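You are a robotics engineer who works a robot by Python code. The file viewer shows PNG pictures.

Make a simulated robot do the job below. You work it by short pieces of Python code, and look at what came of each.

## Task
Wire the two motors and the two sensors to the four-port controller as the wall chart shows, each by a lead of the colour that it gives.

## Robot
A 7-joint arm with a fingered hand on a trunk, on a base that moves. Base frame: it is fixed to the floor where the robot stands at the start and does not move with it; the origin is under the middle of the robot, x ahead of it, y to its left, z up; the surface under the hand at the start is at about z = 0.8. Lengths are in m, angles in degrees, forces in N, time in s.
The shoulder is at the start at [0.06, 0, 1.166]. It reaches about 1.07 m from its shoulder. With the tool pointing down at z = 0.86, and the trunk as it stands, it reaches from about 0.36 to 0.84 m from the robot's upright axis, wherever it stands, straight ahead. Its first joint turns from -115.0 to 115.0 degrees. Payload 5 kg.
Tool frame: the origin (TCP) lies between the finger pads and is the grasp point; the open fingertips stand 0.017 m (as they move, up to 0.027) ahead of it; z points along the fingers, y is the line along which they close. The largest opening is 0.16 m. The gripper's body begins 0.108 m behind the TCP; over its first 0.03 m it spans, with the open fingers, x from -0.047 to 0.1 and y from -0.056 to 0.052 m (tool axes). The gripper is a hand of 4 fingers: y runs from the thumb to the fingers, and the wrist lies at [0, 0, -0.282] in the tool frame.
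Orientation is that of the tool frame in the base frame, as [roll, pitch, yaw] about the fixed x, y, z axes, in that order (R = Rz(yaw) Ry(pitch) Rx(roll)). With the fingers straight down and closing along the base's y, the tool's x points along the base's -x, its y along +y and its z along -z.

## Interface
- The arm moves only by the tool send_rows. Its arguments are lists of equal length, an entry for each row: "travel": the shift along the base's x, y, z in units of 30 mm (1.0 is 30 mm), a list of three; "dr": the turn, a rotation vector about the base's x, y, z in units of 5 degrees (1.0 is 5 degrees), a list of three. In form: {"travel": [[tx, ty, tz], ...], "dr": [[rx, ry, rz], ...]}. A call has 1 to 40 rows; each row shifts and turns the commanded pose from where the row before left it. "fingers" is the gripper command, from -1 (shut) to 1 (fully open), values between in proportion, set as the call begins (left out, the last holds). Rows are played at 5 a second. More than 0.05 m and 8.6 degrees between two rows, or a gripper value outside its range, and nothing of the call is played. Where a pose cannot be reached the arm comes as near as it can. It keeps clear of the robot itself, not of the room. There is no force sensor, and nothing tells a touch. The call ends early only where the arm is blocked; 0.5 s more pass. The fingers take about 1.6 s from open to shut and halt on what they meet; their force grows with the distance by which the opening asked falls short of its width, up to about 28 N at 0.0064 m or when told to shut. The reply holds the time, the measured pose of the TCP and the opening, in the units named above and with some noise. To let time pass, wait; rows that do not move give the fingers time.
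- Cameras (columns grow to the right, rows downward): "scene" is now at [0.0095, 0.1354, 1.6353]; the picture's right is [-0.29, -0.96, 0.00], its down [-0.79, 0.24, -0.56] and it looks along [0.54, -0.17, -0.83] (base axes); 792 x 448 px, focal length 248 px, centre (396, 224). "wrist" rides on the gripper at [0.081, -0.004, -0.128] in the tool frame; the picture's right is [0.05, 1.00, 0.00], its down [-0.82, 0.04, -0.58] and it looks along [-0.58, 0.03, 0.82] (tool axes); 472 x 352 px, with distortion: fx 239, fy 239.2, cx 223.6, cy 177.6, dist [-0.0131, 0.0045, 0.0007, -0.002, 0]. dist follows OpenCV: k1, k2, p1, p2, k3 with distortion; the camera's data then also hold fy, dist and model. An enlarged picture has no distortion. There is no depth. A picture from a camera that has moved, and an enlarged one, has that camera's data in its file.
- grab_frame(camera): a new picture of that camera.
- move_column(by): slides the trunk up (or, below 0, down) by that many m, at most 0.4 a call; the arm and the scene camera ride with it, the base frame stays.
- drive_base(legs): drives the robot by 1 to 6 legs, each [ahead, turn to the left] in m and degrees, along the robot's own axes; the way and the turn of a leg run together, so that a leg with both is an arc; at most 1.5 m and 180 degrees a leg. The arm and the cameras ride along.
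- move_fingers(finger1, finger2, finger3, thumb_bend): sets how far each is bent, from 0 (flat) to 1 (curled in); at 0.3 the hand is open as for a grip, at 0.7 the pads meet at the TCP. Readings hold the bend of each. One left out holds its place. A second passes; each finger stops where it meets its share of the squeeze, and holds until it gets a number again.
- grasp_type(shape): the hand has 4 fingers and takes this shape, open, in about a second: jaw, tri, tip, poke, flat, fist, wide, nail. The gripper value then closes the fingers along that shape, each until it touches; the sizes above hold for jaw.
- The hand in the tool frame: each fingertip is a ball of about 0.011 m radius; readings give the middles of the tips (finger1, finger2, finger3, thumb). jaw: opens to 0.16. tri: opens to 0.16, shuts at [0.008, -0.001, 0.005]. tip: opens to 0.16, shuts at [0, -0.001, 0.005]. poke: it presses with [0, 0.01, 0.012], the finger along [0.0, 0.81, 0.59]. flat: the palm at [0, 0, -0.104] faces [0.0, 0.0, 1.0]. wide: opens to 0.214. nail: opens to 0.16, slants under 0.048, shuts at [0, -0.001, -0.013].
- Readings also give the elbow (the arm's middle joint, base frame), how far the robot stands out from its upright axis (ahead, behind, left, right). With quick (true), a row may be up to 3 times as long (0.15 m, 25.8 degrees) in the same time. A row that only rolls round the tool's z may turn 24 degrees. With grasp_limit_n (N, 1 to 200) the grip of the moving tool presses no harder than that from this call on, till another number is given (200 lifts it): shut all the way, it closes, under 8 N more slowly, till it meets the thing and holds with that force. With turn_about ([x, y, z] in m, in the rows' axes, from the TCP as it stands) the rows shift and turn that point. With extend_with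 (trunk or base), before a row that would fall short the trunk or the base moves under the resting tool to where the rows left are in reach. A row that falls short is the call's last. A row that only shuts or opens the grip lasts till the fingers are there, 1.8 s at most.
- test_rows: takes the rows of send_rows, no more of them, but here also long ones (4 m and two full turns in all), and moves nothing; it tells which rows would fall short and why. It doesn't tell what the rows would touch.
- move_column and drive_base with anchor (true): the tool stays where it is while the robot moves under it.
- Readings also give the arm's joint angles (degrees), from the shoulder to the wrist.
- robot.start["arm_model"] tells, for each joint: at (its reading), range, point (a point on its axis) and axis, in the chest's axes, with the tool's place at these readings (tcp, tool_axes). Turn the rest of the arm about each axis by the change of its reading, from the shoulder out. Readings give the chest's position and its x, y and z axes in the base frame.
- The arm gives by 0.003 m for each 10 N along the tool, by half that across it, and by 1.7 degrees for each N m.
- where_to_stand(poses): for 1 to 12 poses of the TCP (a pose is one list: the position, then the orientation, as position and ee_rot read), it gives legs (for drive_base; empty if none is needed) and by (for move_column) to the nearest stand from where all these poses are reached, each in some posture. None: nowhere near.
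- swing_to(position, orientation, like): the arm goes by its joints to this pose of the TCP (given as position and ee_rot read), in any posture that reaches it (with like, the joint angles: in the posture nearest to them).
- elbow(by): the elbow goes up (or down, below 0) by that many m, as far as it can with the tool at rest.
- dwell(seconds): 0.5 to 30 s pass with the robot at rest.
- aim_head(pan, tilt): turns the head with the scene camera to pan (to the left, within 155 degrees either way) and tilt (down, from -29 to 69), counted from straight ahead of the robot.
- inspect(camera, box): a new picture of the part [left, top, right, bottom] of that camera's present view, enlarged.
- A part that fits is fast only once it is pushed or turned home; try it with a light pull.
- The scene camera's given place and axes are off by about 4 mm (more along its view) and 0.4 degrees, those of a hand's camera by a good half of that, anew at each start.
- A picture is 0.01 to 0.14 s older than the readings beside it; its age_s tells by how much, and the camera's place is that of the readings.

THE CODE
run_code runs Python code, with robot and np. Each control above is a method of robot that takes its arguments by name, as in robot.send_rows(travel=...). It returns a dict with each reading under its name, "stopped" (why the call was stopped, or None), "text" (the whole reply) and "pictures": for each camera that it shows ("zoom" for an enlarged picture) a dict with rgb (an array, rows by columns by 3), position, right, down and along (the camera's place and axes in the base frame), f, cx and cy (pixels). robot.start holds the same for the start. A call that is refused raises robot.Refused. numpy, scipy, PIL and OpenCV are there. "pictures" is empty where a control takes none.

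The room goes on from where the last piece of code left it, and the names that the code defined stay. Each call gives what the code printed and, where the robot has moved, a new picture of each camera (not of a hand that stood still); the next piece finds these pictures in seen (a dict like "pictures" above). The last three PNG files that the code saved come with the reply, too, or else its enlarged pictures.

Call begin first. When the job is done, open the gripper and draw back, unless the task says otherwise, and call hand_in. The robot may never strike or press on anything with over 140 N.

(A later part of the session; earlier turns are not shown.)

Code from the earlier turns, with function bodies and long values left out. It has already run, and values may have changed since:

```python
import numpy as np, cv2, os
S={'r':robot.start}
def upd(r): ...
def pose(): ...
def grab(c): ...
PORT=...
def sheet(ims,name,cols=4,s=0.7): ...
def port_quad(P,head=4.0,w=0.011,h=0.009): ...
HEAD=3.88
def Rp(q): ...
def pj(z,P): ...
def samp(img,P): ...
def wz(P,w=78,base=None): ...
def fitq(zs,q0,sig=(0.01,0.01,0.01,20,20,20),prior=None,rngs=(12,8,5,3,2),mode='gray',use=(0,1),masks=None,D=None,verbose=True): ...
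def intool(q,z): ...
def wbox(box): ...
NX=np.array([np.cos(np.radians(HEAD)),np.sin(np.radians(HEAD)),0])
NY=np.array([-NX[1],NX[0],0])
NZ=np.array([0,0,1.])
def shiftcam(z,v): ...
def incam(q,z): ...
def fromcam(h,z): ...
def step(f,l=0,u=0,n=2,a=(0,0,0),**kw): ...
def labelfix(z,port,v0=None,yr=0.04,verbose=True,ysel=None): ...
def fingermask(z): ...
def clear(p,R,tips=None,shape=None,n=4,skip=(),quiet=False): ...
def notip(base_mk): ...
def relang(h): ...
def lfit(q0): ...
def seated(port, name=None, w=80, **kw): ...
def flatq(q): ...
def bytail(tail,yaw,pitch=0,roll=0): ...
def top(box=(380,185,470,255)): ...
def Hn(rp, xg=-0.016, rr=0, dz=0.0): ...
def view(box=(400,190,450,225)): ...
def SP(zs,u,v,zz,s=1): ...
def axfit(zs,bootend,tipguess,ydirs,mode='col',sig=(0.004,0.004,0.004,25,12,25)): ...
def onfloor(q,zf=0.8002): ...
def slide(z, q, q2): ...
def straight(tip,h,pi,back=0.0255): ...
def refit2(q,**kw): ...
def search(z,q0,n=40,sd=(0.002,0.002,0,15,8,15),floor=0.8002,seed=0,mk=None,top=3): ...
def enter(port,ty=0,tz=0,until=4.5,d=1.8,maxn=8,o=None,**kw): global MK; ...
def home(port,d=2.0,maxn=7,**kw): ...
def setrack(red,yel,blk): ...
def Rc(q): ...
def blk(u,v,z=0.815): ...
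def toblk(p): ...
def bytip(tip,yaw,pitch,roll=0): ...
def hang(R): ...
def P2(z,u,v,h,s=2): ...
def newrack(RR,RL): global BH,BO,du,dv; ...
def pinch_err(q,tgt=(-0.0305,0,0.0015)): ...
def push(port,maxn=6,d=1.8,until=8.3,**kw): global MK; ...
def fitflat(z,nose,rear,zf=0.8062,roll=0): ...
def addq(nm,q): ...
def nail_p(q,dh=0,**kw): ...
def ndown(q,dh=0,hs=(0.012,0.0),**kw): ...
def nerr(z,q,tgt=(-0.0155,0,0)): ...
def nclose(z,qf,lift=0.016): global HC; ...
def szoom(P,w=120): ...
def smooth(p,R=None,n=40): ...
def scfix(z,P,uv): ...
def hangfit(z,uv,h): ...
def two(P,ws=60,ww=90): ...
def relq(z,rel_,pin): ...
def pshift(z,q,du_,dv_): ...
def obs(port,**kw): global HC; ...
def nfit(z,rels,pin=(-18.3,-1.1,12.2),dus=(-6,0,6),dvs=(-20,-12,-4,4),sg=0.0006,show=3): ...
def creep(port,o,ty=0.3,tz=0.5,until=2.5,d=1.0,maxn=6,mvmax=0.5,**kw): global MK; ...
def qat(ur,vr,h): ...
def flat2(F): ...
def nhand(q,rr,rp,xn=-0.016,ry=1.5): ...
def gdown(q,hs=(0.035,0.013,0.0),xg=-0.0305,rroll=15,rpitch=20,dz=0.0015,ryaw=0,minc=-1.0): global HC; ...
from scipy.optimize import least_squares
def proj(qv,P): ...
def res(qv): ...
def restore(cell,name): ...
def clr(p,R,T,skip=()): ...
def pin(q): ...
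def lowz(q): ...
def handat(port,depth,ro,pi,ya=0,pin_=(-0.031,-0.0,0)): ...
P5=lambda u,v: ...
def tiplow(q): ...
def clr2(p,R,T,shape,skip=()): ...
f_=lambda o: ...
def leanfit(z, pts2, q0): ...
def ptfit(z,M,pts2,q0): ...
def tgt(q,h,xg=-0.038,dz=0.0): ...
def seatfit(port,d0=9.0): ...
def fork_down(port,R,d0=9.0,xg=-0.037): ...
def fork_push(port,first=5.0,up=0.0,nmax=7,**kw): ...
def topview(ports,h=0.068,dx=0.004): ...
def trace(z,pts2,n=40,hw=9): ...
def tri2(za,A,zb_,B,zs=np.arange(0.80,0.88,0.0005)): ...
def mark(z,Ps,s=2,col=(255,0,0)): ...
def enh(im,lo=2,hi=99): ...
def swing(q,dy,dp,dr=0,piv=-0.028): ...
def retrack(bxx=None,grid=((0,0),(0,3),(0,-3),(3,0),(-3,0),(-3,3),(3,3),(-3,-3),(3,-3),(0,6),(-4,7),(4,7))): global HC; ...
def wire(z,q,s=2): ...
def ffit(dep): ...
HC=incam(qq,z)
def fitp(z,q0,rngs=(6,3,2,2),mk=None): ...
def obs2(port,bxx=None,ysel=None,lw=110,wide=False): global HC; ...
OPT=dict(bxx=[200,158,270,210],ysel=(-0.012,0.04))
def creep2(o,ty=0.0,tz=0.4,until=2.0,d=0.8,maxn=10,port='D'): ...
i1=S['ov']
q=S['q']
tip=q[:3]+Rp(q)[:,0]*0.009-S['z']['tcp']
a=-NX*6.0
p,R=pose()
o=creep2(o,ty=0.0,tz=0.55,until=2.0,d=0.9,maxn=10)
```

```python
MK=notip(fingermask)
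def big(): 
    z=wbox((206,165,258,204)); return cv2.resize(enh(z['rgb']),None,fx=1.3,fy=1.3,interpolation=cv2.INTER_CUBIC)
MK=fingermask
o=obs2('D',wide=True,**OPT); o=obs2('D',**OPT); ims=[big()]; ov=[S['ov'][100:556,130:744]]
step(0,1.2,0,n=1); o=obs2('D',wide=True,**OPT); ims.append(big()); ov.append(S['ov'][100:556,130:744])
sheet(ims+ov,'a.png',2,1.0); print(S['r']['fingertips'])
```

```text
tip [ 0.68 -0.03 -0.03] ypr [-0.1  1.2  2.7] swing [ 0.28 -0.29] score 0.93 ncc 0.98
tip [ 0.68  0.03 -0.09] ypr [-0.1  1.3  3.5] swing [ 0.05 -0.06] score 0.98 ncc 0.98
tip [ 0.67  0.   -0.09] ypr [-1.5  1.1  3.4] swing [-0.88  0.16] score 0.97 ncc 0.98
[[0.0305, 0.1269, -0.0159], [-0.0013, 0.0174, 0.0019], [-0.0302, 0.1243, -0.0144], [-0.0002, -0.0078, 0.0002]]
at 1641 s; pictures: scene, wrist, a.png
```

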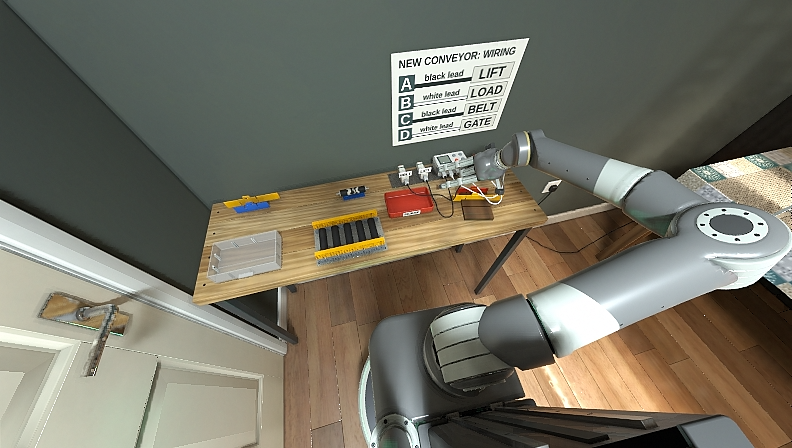

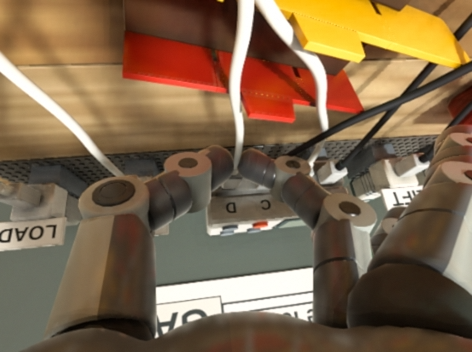

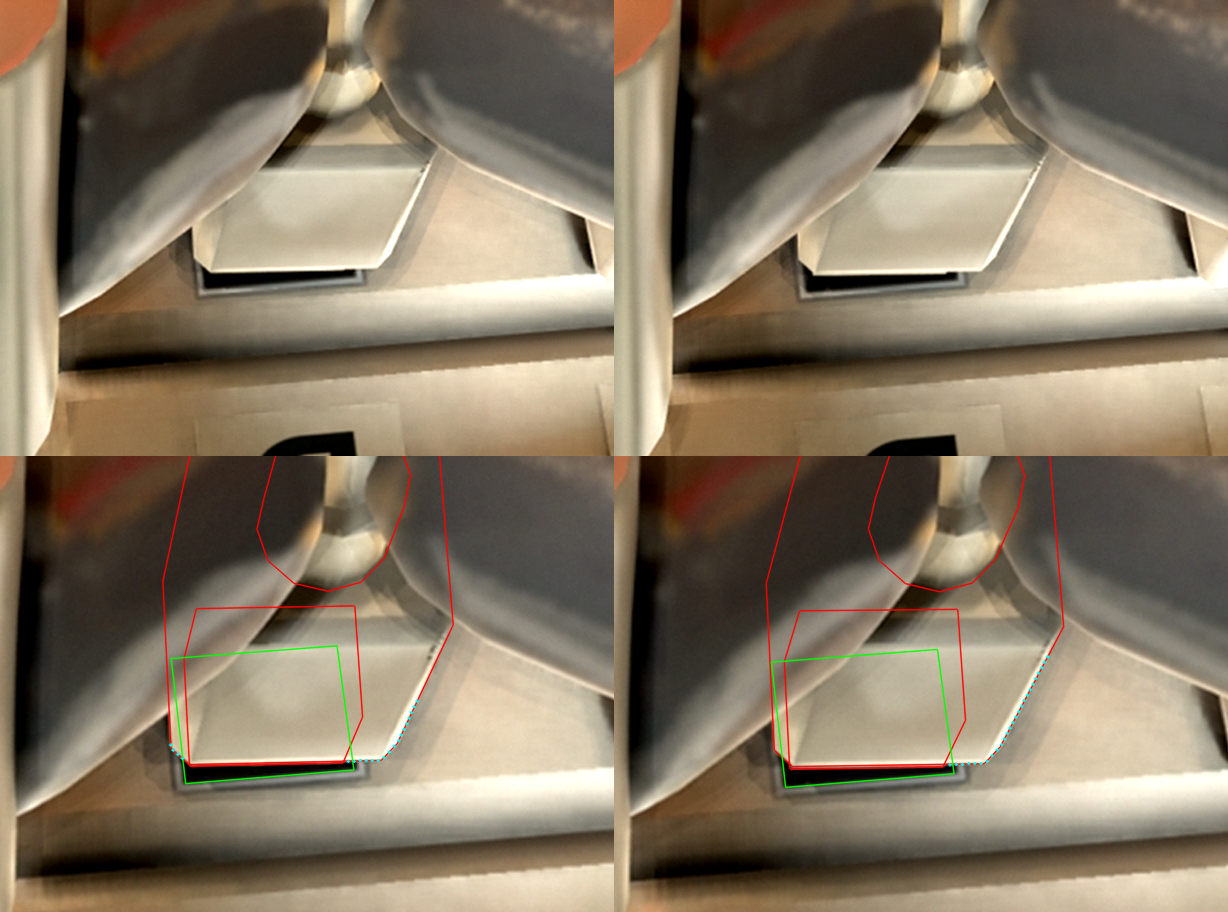

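```python
def push2(port,maxn=4,d=1.0,until=8.3):
    ims=[]
    for i in range(maxn):
        y,p=S['q'][3]-HEAD,S['q'][4]
        l=np.clip(np.radians(y)*37*0.6,-0.8,0.8); u=np.clip(-np.radians(p)*37*0.6,-0.8,0.8)
        step(d,l,u,n=1); o=obs2(port,**OPT); ims.append(S['ov'][100:560,180:660]); T_=np.array(S['r']['fingertips']); print('   tips',np.round(T_[1]*1000,1),np.round(T_[3]*1000,1),'tcp',round((pose()[0]-PORT[port])@NX*1000,1))
        if o[0]>until or abs(o[1])>0.9 or abs(o[2])>0.9 or abs(S['q'][3]-HEAD)>5 or abs(S['q'][4])>5 or S['sc']<0.45: break
    sheet(ims[-4:],'a.png',4,1.0); return o
o=push2('D',maxn=3)
```

```text
tip [ 0.48  0.01 -0.05] ypr [0.1 0.9 3.6] swing [1.09 0.1 ] score 0.98 ncc 0.98
   tips [-1.3 17.4  1.9] [-0.2 -7.8  0.2] tcp -40.4
tip [ 1.23  0.1  -0.15] ypr [1.3 0.7 3.6] swing [0.69 0.19] score 0.97 ncc 0.98
   tips [-1.3 17.4  1.9] [-0.2 -7.8  0.2] tcp -40.2
tip [ 2.13  0.27 -0.34] ypr [ 0.2 -0.   4.1] swing [-0.68  0.35] score 0.93 ncc 0.98
   tips [-1.3 17.4  1.9] [-0.2 -7.8  0.2] tcp -38.4
at 1643 s; pictures: scene, wrist, a.png
```

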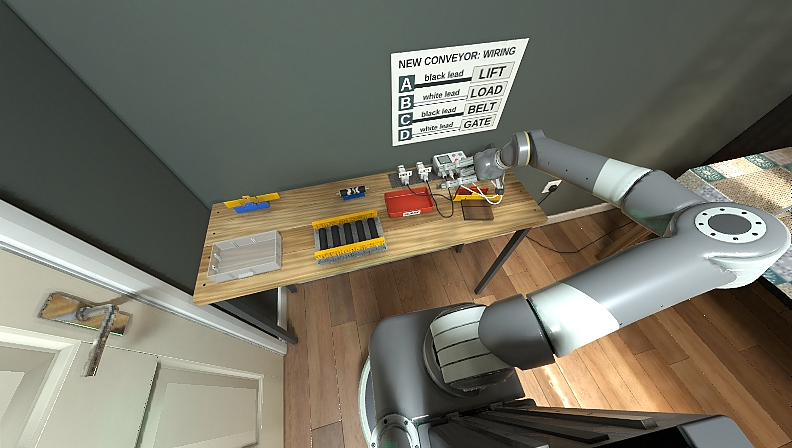

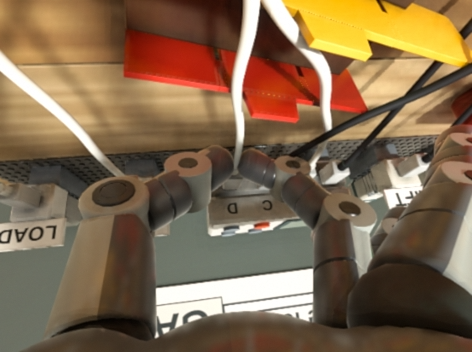

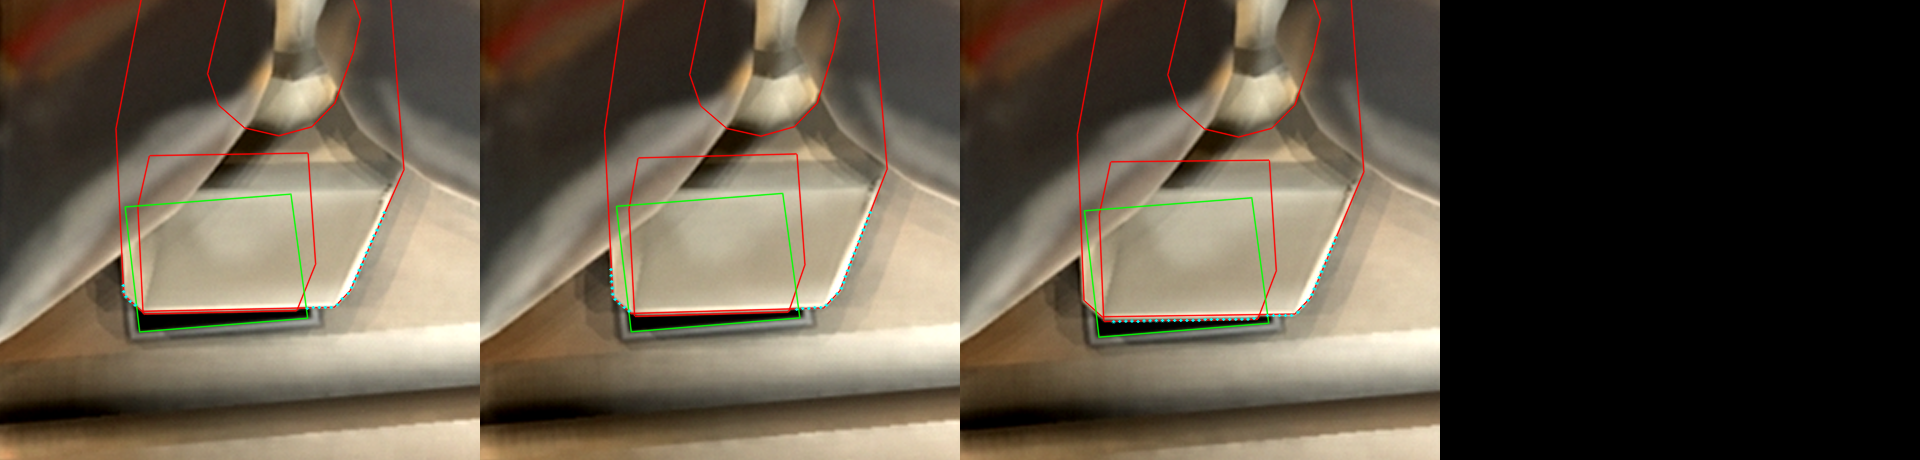

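```python
def rollabout(deg,n=3):
    q=S['q']; tip=q[:3]+Rp(q)[:,0]*0.009-S['z']['tcp']; a=NX*deg
    upd(robot.send_rows(travel=[[0,0,0]]*(n+1),dr=[(a/n/5).tolist()]*n+[[0,0,0]],turn_about=tip.tolist()))
rollabout(-4)
o=obs2('D',wide=True,**OPT); o=obs2('D',**OPT); i1=S['ov']
im=seated('D',ysel=(-0.012,0.04))
print(S['r']['fingertips']); clear(*pose())
sheet([i1,cv2.resize(im,None,fx=2,fy=2)],'a.png',2,1.0)
```

```text
tip [ 2.24 -0.14  0.16] ypr [-2.3  0.7 -0.1] swing [-1.59 -0.11] score 0.81 ncc 0.98
tip [ 2.22 -0.17  0.19] ypr [-2.3  0.7 -0.3] swing [-0.02  0.02] score 0.86 ncc 0.98
D depth [ 8.44 -0.4  -0.06] score 0.76 ncc 0.98 tcp -38.5
[[0.0305, 0.1269, -0.0159], [-0.0013, 0.0174, 0.0019], [-0.0302, 0.1243, -0.0144], [-0.0002, -0.0078, 0.0002]]
[(-2.0, 'bootC', 'f2_0'), (6.4, 'plugC', 'f2_0'), (16.6, 'bootB', 'f2_0'), (17.5, 'ctrl', 'f3_0')]
at 1644 s; pictures: scene, wrist, a.png
```

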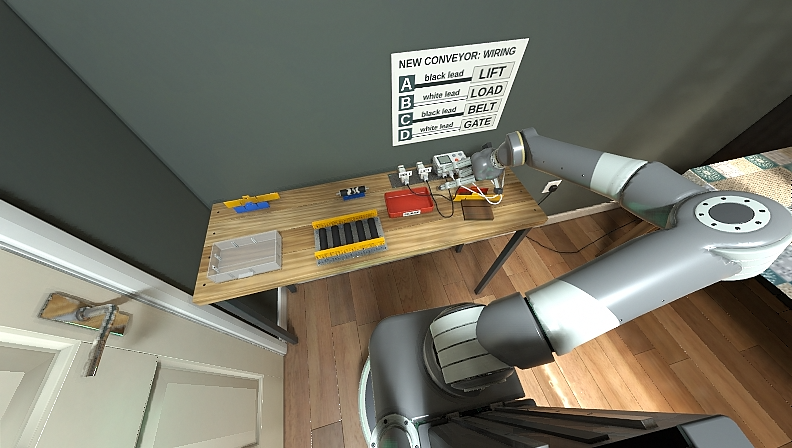

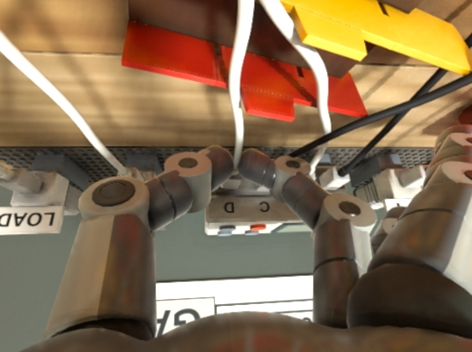

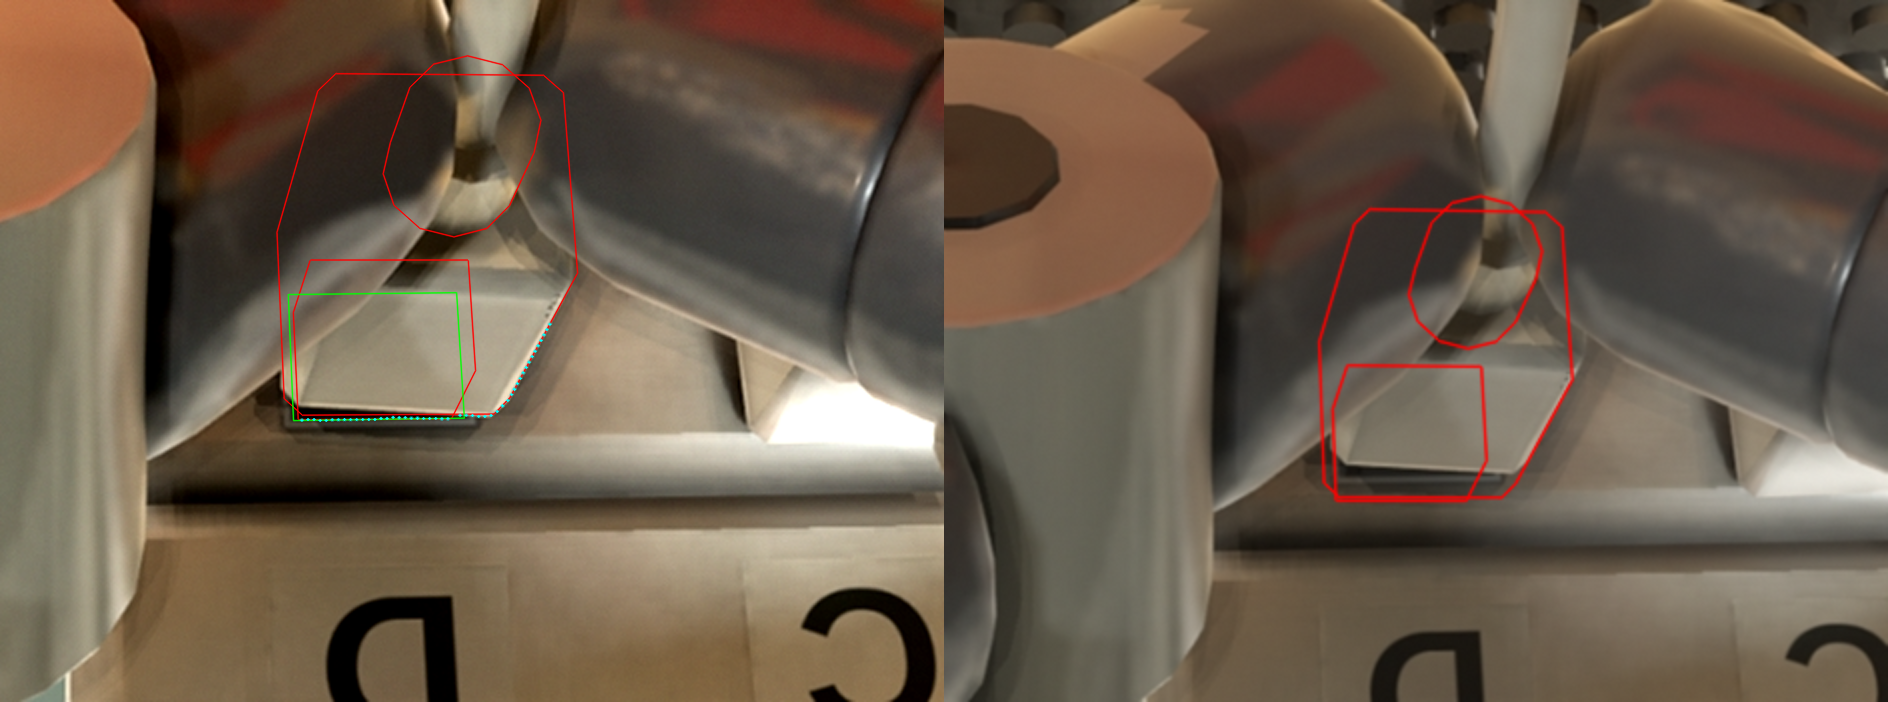

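```python
z=wbox(OPT['bxx']); q0=swing(fromcam(HC,z),0,0.6,3.2); q1,M=fitp(z,q0,rngs=(2,2)); HC=incam(q1,z); print(np.round(q1[3:]-[HEAD,0,0],1))
step(0.3,-1.0,-0.5,n=1); o=obs2('D',**OPT); i0=S['ov'][100:560,180:660]
o=push2('D',maxn=3,d=1.3)
```

```text
[-2.   1.   2.8]
tip [ 2.48 -0.47 -0.55] ypr [-0.5 -0.1  3.4] swing [0.89 0.66] score 0.71 ncc 0.99
tip [ 3.26  0.43 -0.76] ypr [1.8 0.6 3. ] swing [ 1.53 -0.34] score 0.71 ncc 0.98
   tips [-1.3 17.4  1.9] [-0.2 -7.8  0.2] tcp -38.2
tip [ 3.35  0.42 -0.78] ypr [1.1 0.5 2.8] swing [-0.48  0.02] score 0.86 ncc 0.98
   tips [-1.3 17.4  1.9] [-0.2 -7.8  0.2] tcp -36.2
tip [ 4.14  1.62 -1.04] ypr [ 2.4 -0.4  3.2] swing [0.84 0.6 ] score 0.65 ncc 0.98
   tips [-0.1 18.9  2. ] [ 0.5 -6.8 -0.2] tcp -35.7
at 1646 s; pictures: scene, wrist, a.png
```

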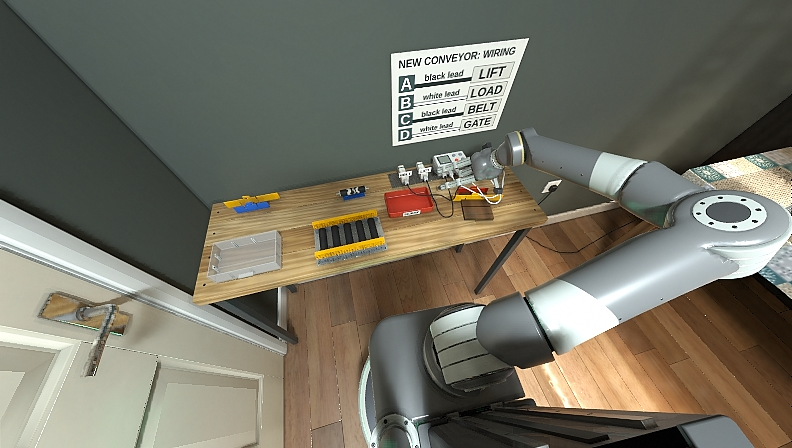

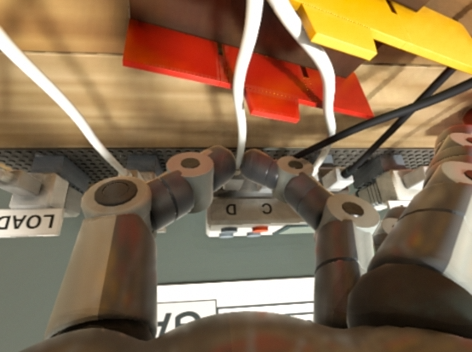

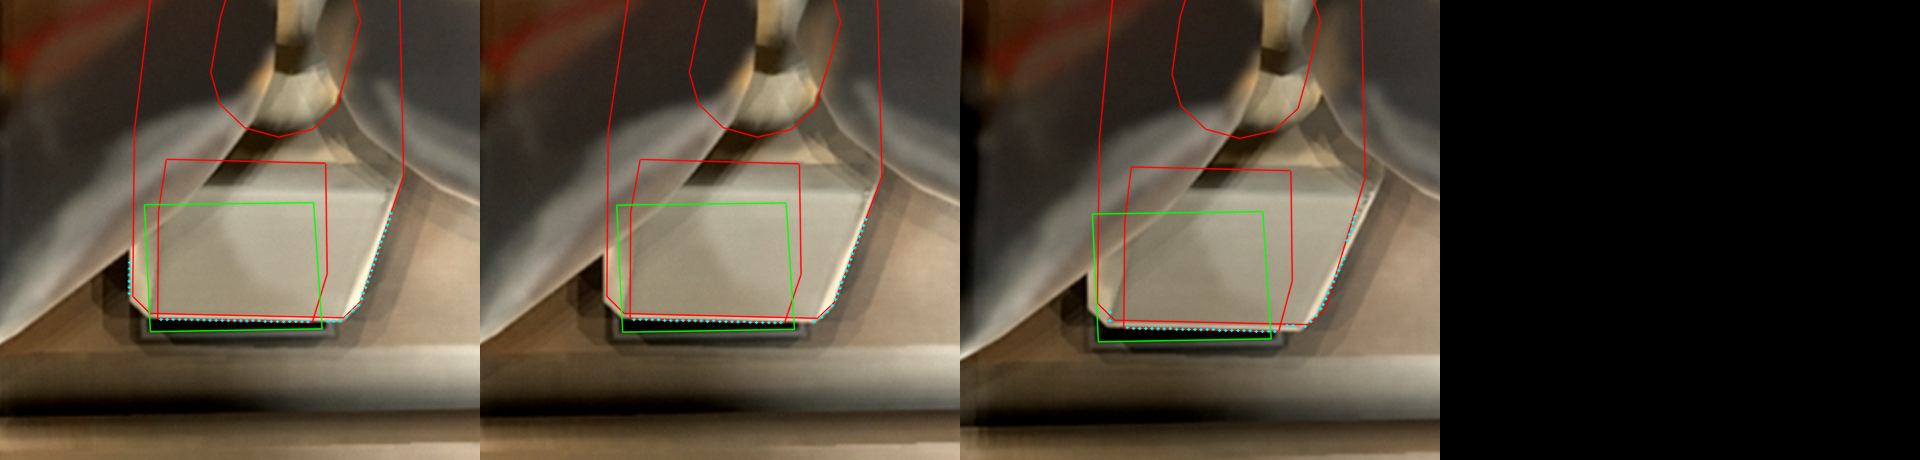

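```python
ims=[big()]
for k in range(3):
    step(-2.0,0,0,n=2); ims.append(big()); print('tcp',np.round(np.array([NX,NY,NZ])@(pose()[0]-PORT['D'])*1000,1),S['r']['fingertips'])
sheet(ims,'a.png',2,1.0)
```

```text
tcp [-37.4  -6.    0.8] [[0.0305, 0.1269, -0.0159], [-0.0001, 0.0189, 0.002], [-0.0302, 0.1243, -0.0144], [0.0005, -0.0068, -0.0002]]
tcp [-37.8  -5.7   0.8] [[0.0305, 0.1269, -0.0159], [0.0, 0.0188, 0.002], [-0.0302, 0.1243, -0.0144], [0.0006, -0.006, -0.0009]]
tcp [-39.3  -5.3  -0.7] [[0.0305, 0.1269, -0.0159], [0.0, 0.0188, 0.002], [-0.0302, 0.1243, -0.0144], [-0.0003, -0.0049, -0.0016]]
at 1649 s; pictures: scene, wrist, a.png
```

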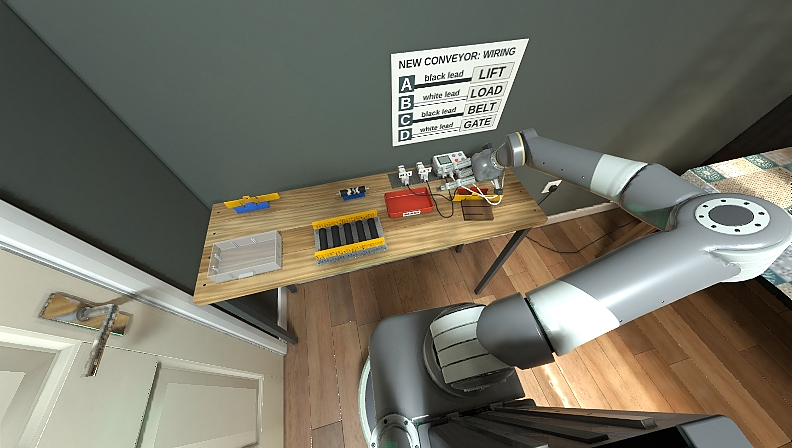

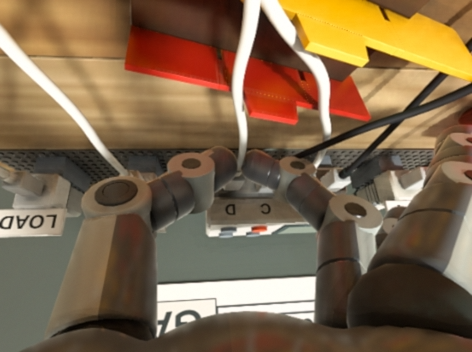

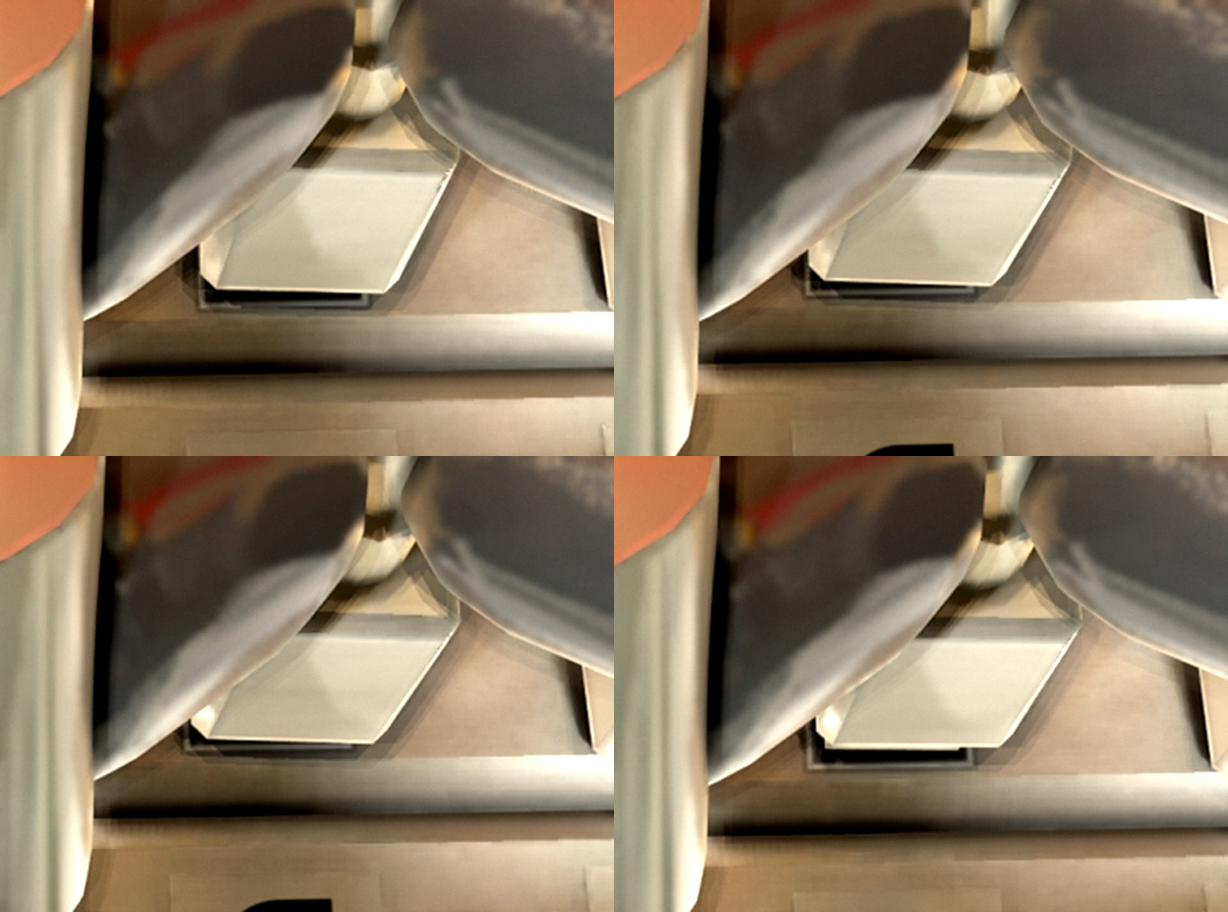

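```python
z=wbox((210,162,262,201)); q=fromcam(HC,z)
qf=fitq(z,swing(q,-4,0,-3),(0.002,0.002,0.002,4,4,3),rngs=(14,10,6,3,2),mode='col',masks=[fingermask(z)]); pin(qf)
sheet([cv2.resize(enh(z['rgb']),None,fx=2,fy=2,interpolation=cv2.INTER_CUBIC),wire(z,qf)],'a.png',2,1.0)
```

```text
q [ 0.6333 -0.3108  0.8354] [1.4 2.3 0.1] n 46 med 0.02 sd [1.85 0.43 0.63] [0.3 0.4 1.8]
pinch in plug [-31.6   0.   -1. ] rel [ 3.6  4.5 35.2]
at 1649 s; pictures: a.png
```

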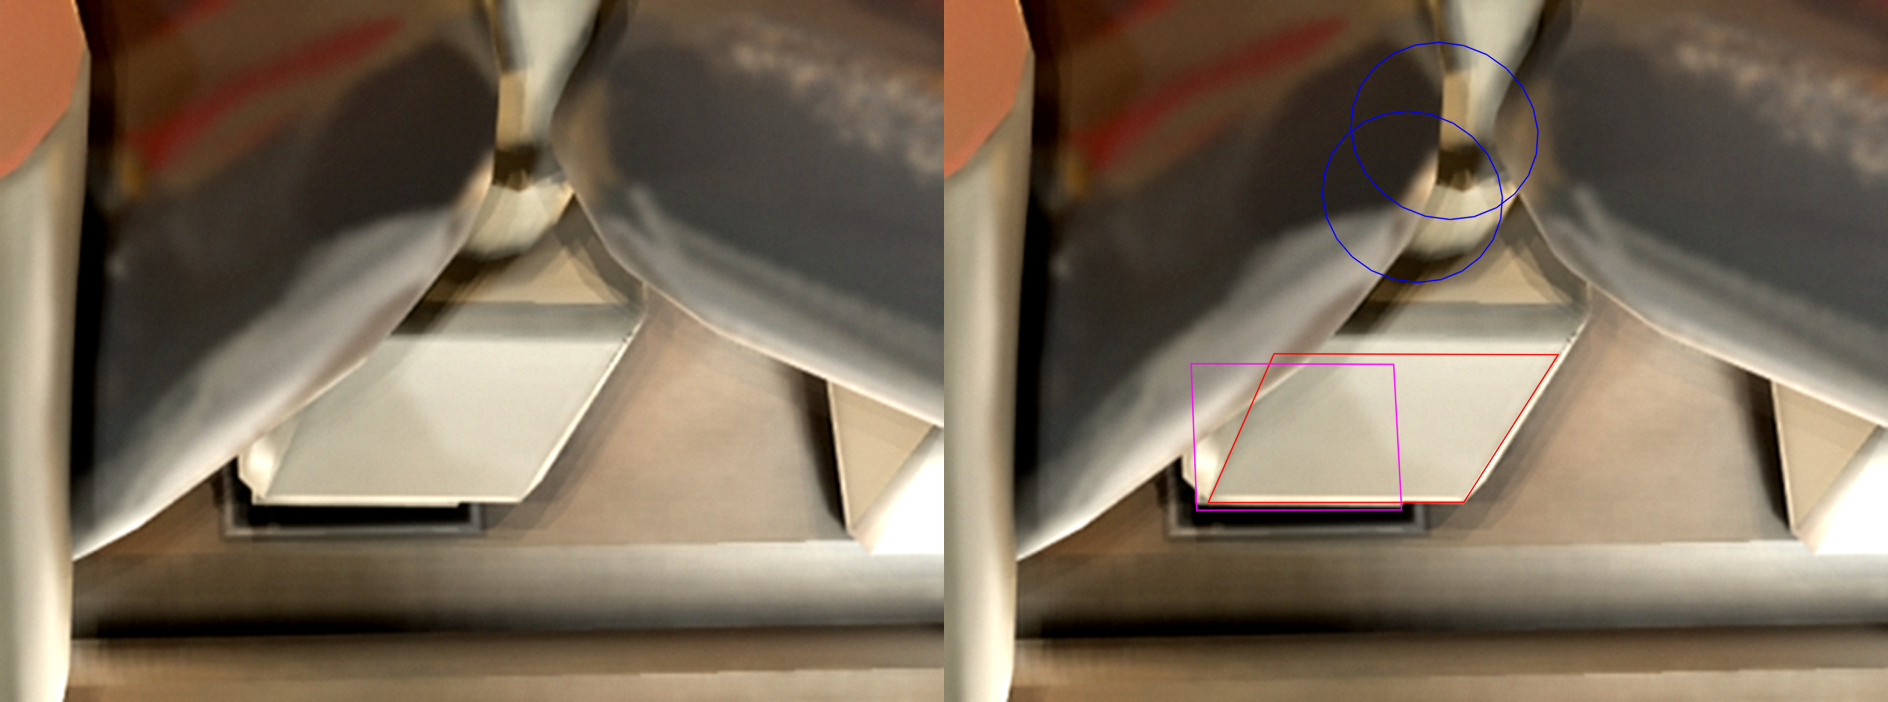

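```python
def insock(port,v0,ysel=(-0.012,0.04),box=(210,162,266,204),rngs=(10,6,3,2)):
    # v = depth mm, yaw, pitch, roll, tip y, tip z
    z=wbox(box); base=grab('wrist'); zl=wz(PORT[port]+NZ*0.018+NY*np.mean(ysel),110,base); vv,ncc=labelfix(zl,port,verbose=False,ysel=ysel); z=shiftcam(z,vv)
    G=cv2.GaussianBlur(np.asarray(z['rgb']).astype(np.float32).mean(2)/255,(0,0),0.6); mk=fingermask(z)
    def mq(v):
        q=np.r_[0,0,0,HEAD+v[1],v[2],v[3]]; q[:3]=PORT[port]+(NX*v[0]+NY*v[4]+NZ*v[5])/1000-Rp(q)[:,0]*0.0091; return q
    segs=[((-21.1,-1,6.05),(-21.1,4.5,6.05),+1),((-0.6,-4.5,5.85),(-0.6,4.8,5.85),-1),((-19,5.9,5.7),(-2,5.9,5.7),-1)]
    v=np.array(v0,float)
    for rng in rngs:
        q=mq(v); Ms=[]
        cen=pj(z,(Rp(q)@np.array([-0.011,0,0.006])+q[:3])[None])[0]
        for a,b,sg in segs:
            P=np.linspace(a,b,12)/1000; U=pj(z,P@Rp(q).T+q[:3]); t=U[-1]-U[0]; n=np.array([-t[1],t[0]])/np.linalg.norm(t); n*=np.sign(n@(U[6]-cen))
            s=np.arange(-rng,rng+.01,0.25)
            for Pk,u in zip(P,U):
                if not mk(u): continue
                X=u+s[:,None]*n; g=samp(G,X-n)-samp(G,X+n); k=np.argmax(g*np.exp(-0.5*(s/rng/1.2)**2))
                if g[k]>0.008 and 0<k<len(s)-1: Ms.append((Pk,X[k],n))
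        def f(v_):
            q=mq(v_); r=np.sum((pj(z,np.array([m[0] for m in Ms])@Rp(q).T+q[:3])-np.array([m[1] for m in Ms]))*np.array([m[2] for m in Ms]),1); c=max(0.6,rng/4)
            return np.r_[np.sign(r)*c*np.sqrt(np.log1p((r/c)**2)),(v_[:4]-np.array(v0[:4]))/[3,3,3,3],v_[4]/0.05,(v_[5]+0.3)/0.02]
        v=least_squares(f,v).x
    q=mq(v); im=wire(z,q); 
    for m in Ms: cv2.circle(im,tuple(int(a) for a in (m[1]+0.5)*2),2,(0,255,255),-1)
    cv2.polylines(im,[np.round((pj(z,port_quad(PORT[port],HEAD,0.0102,0.008))+0.5)*2-0.5).astype(np.int32)],True,(0,255,0),1)
    T_=np.array(S['r']['fingertips']); p0,R0=pose(); c_=p0+R0@((T_[1]+T_[3])/2)-PORT[port]
    print('depth %.2f ypr'%v[0],np.round(v[1:4],1),'tip',np.round(v[4:],2),'n',len(Ms),'pinch',np.round(np.array([NX,NY,NZ])@c_*1000,1),'gap',round((T_[1,1]-T_[3,1])*1000,1),'tcp',round((p0-PORT[port])@NX*1000,1))
    S['q']=q; S['z']=z; return v,im
v,im=insock('D',[0.3,-2.5,0.5,0,0,-0.3]); v,im=insock('D',v); sheet([im],'a.png',1,1.0)
```

```text
depth 2.33 ypr [-4.4  0.1 -1.8] tip [ 0.01 -0.3 ] n 33 pinch [-39.3   1.6  -0.4] gap 23.7 tcp -39.3
depth 2.39 ypr [-4.4  0.1 -2. ] tip [ 0.01 -0.3 ] n 33 pinch [-39.3   1.6  -0.4] gap 23.7 tcp -39.3
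at 1649 s; pictures: a.png
```

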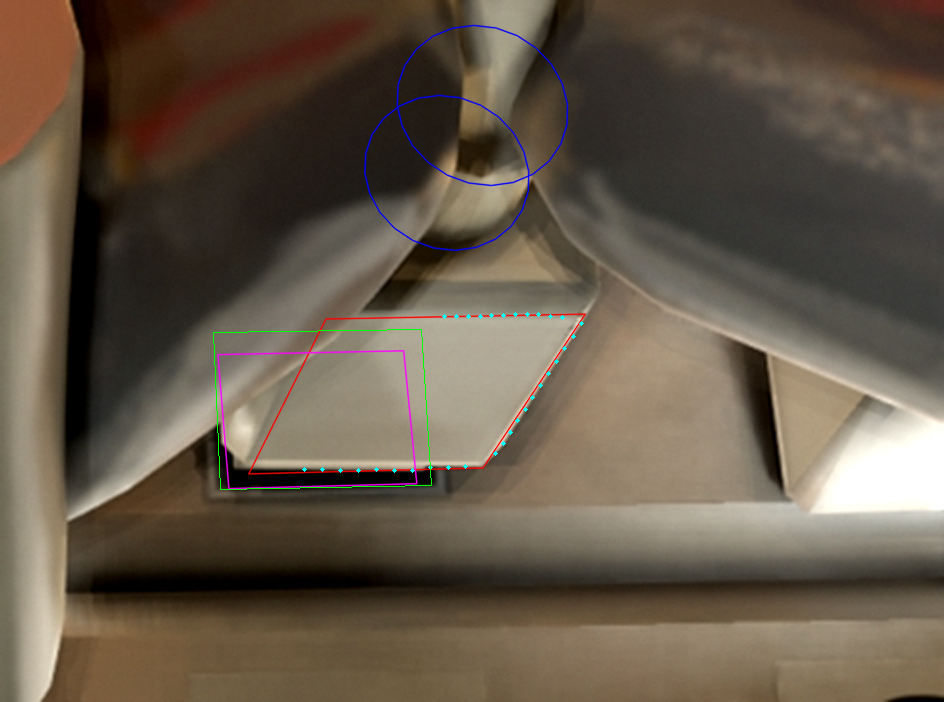

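```python
ims=[]
step(1.5,-2.0,0,n=2); v0=v.copy(); v0[1]+=2.5; v,im=insock('D',v0); ims.append(im)
for k in range(3):
    l=np.clip(np.radians(v[1])*37*0.6,-1,1); u=np.clip(-np.radians(v[2])*37*0.5,-0.7,0.7)
    step(2.0,l,u,n=2); v,im=insock('D',v); ims.append(im)
    if abs(v[1])>5 or abs(v[2])>5: break
sheet(ims,'a.png',2,1.0)
```

```text
depth 2.05 ypr [-4.3  1.4 -0.4] tip [ 0.01 -0.3 ] n 30 pinch [-40.    0.1   0. ] gap 23.9 tcp -38.8
depth 5.12 ypr [-5.1 -0.2 -1.9] tip [ 0.  -0.3] n 29 pinch [-37.7  -0.6   0.2] gap 25.0 tcp -37.2
at 1650 s; pictures: scene, wrist, a.png
```

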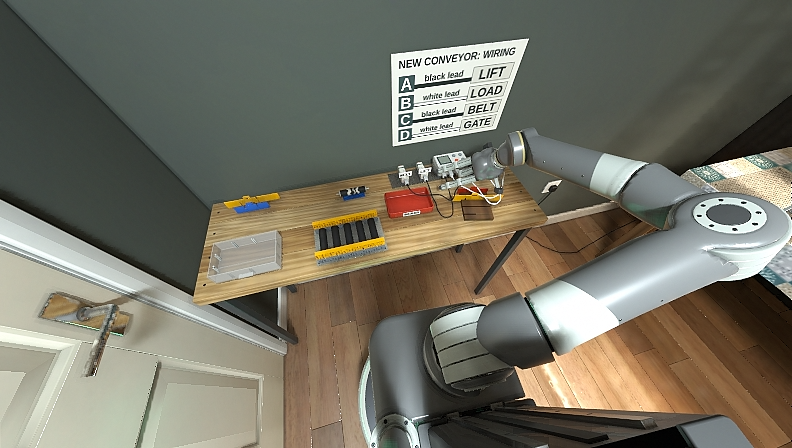

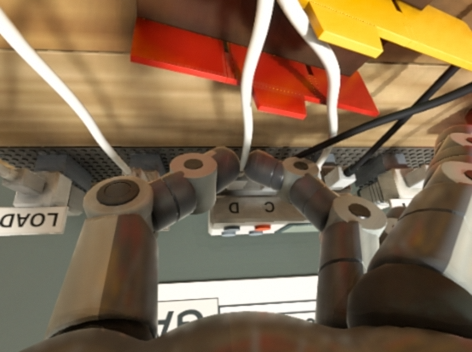

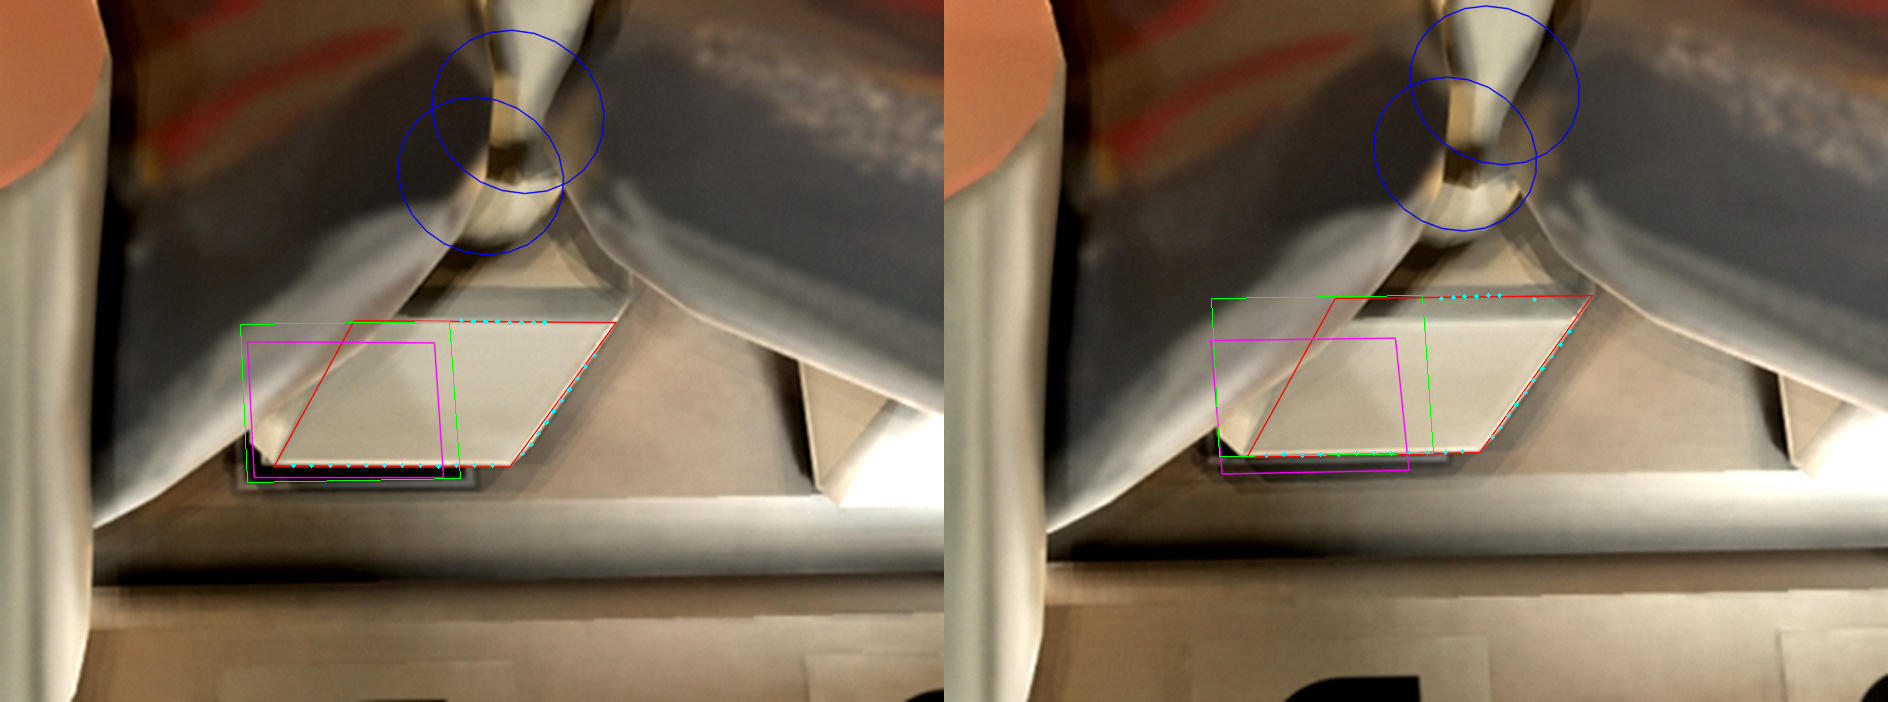

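```python
ims=[]
v,im=insock('D',[3.8,-4.8,2.2,-1,0,-0.3],rngs=(4,3,2)); ims.append(im); print(S['r']['fingertips'],S['r']['bend'])
for k in range(3):
    l=np.clip(np.radians(v[1])*37*0.5,-1,1); u=np.clip(-np.radians(v[2])*37*0.5,-0.7,0.7)
    step(1.5,l,u,n=2); v0=v.copy(); v0[0]+=0.8; v,im=insock('D',v0,box=(214,162,270,204),rngs=(6,4,3,2)); ims.append(im); print(S['r']['fingertips'][1::2])
    if abs(v[1])>6 or abs(v[2])>5: break
sheet(ims,'a.png',2,1.0)
```

```text
depth 3.33 ypr [-3.1  2.8 -1.4] tip [ 0.01 -0.3 ] n 36 pinch [-37.7  -0.6   0.2] gap 25.0 tcp -37.2
[[0.0305, 0.1269, -0.0159], [0.0002, 0.021, 0.0018], [-0.0302, 0.1243, -0.0144], [0.0003, -0.004, -0.0019]] [0.01, 0.67, 0.01, 0.72]
depth 3.90 ypr [-2.7  1.1 -1.1] tip [ 0.01 -0.3 ] n 35 pinch [-34.7  -0.4  -0. ] gap 24.4 tcp -34.5
[[0.0002, 0.021, 0.0018], [0.0, -0.0034, -0.001]]
depth 4.91 ypr [-0.7  0.2 -0.3] tip [ 0.01 -0.3 ] n 33 pinch [-35.6  -1.2   0.6] gap 24.6 tcp -34.8
[[0.0002, 0.021, 0.0018], [0.0005, -0.0036, -0.0023]]
depth 5.51 ypr [-0.8  0.6 -0.4] tip [ 0.02 -0.3 ] n 36 pinch [-34.4  -0.1  -1.2] gap 23.6 tcp -33.7
[[0.0002, 0.021, 0.0018], [0.0006, -0.0026, -0.002]]
at 1653 s; pictures: scene, wrist, a.png
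```

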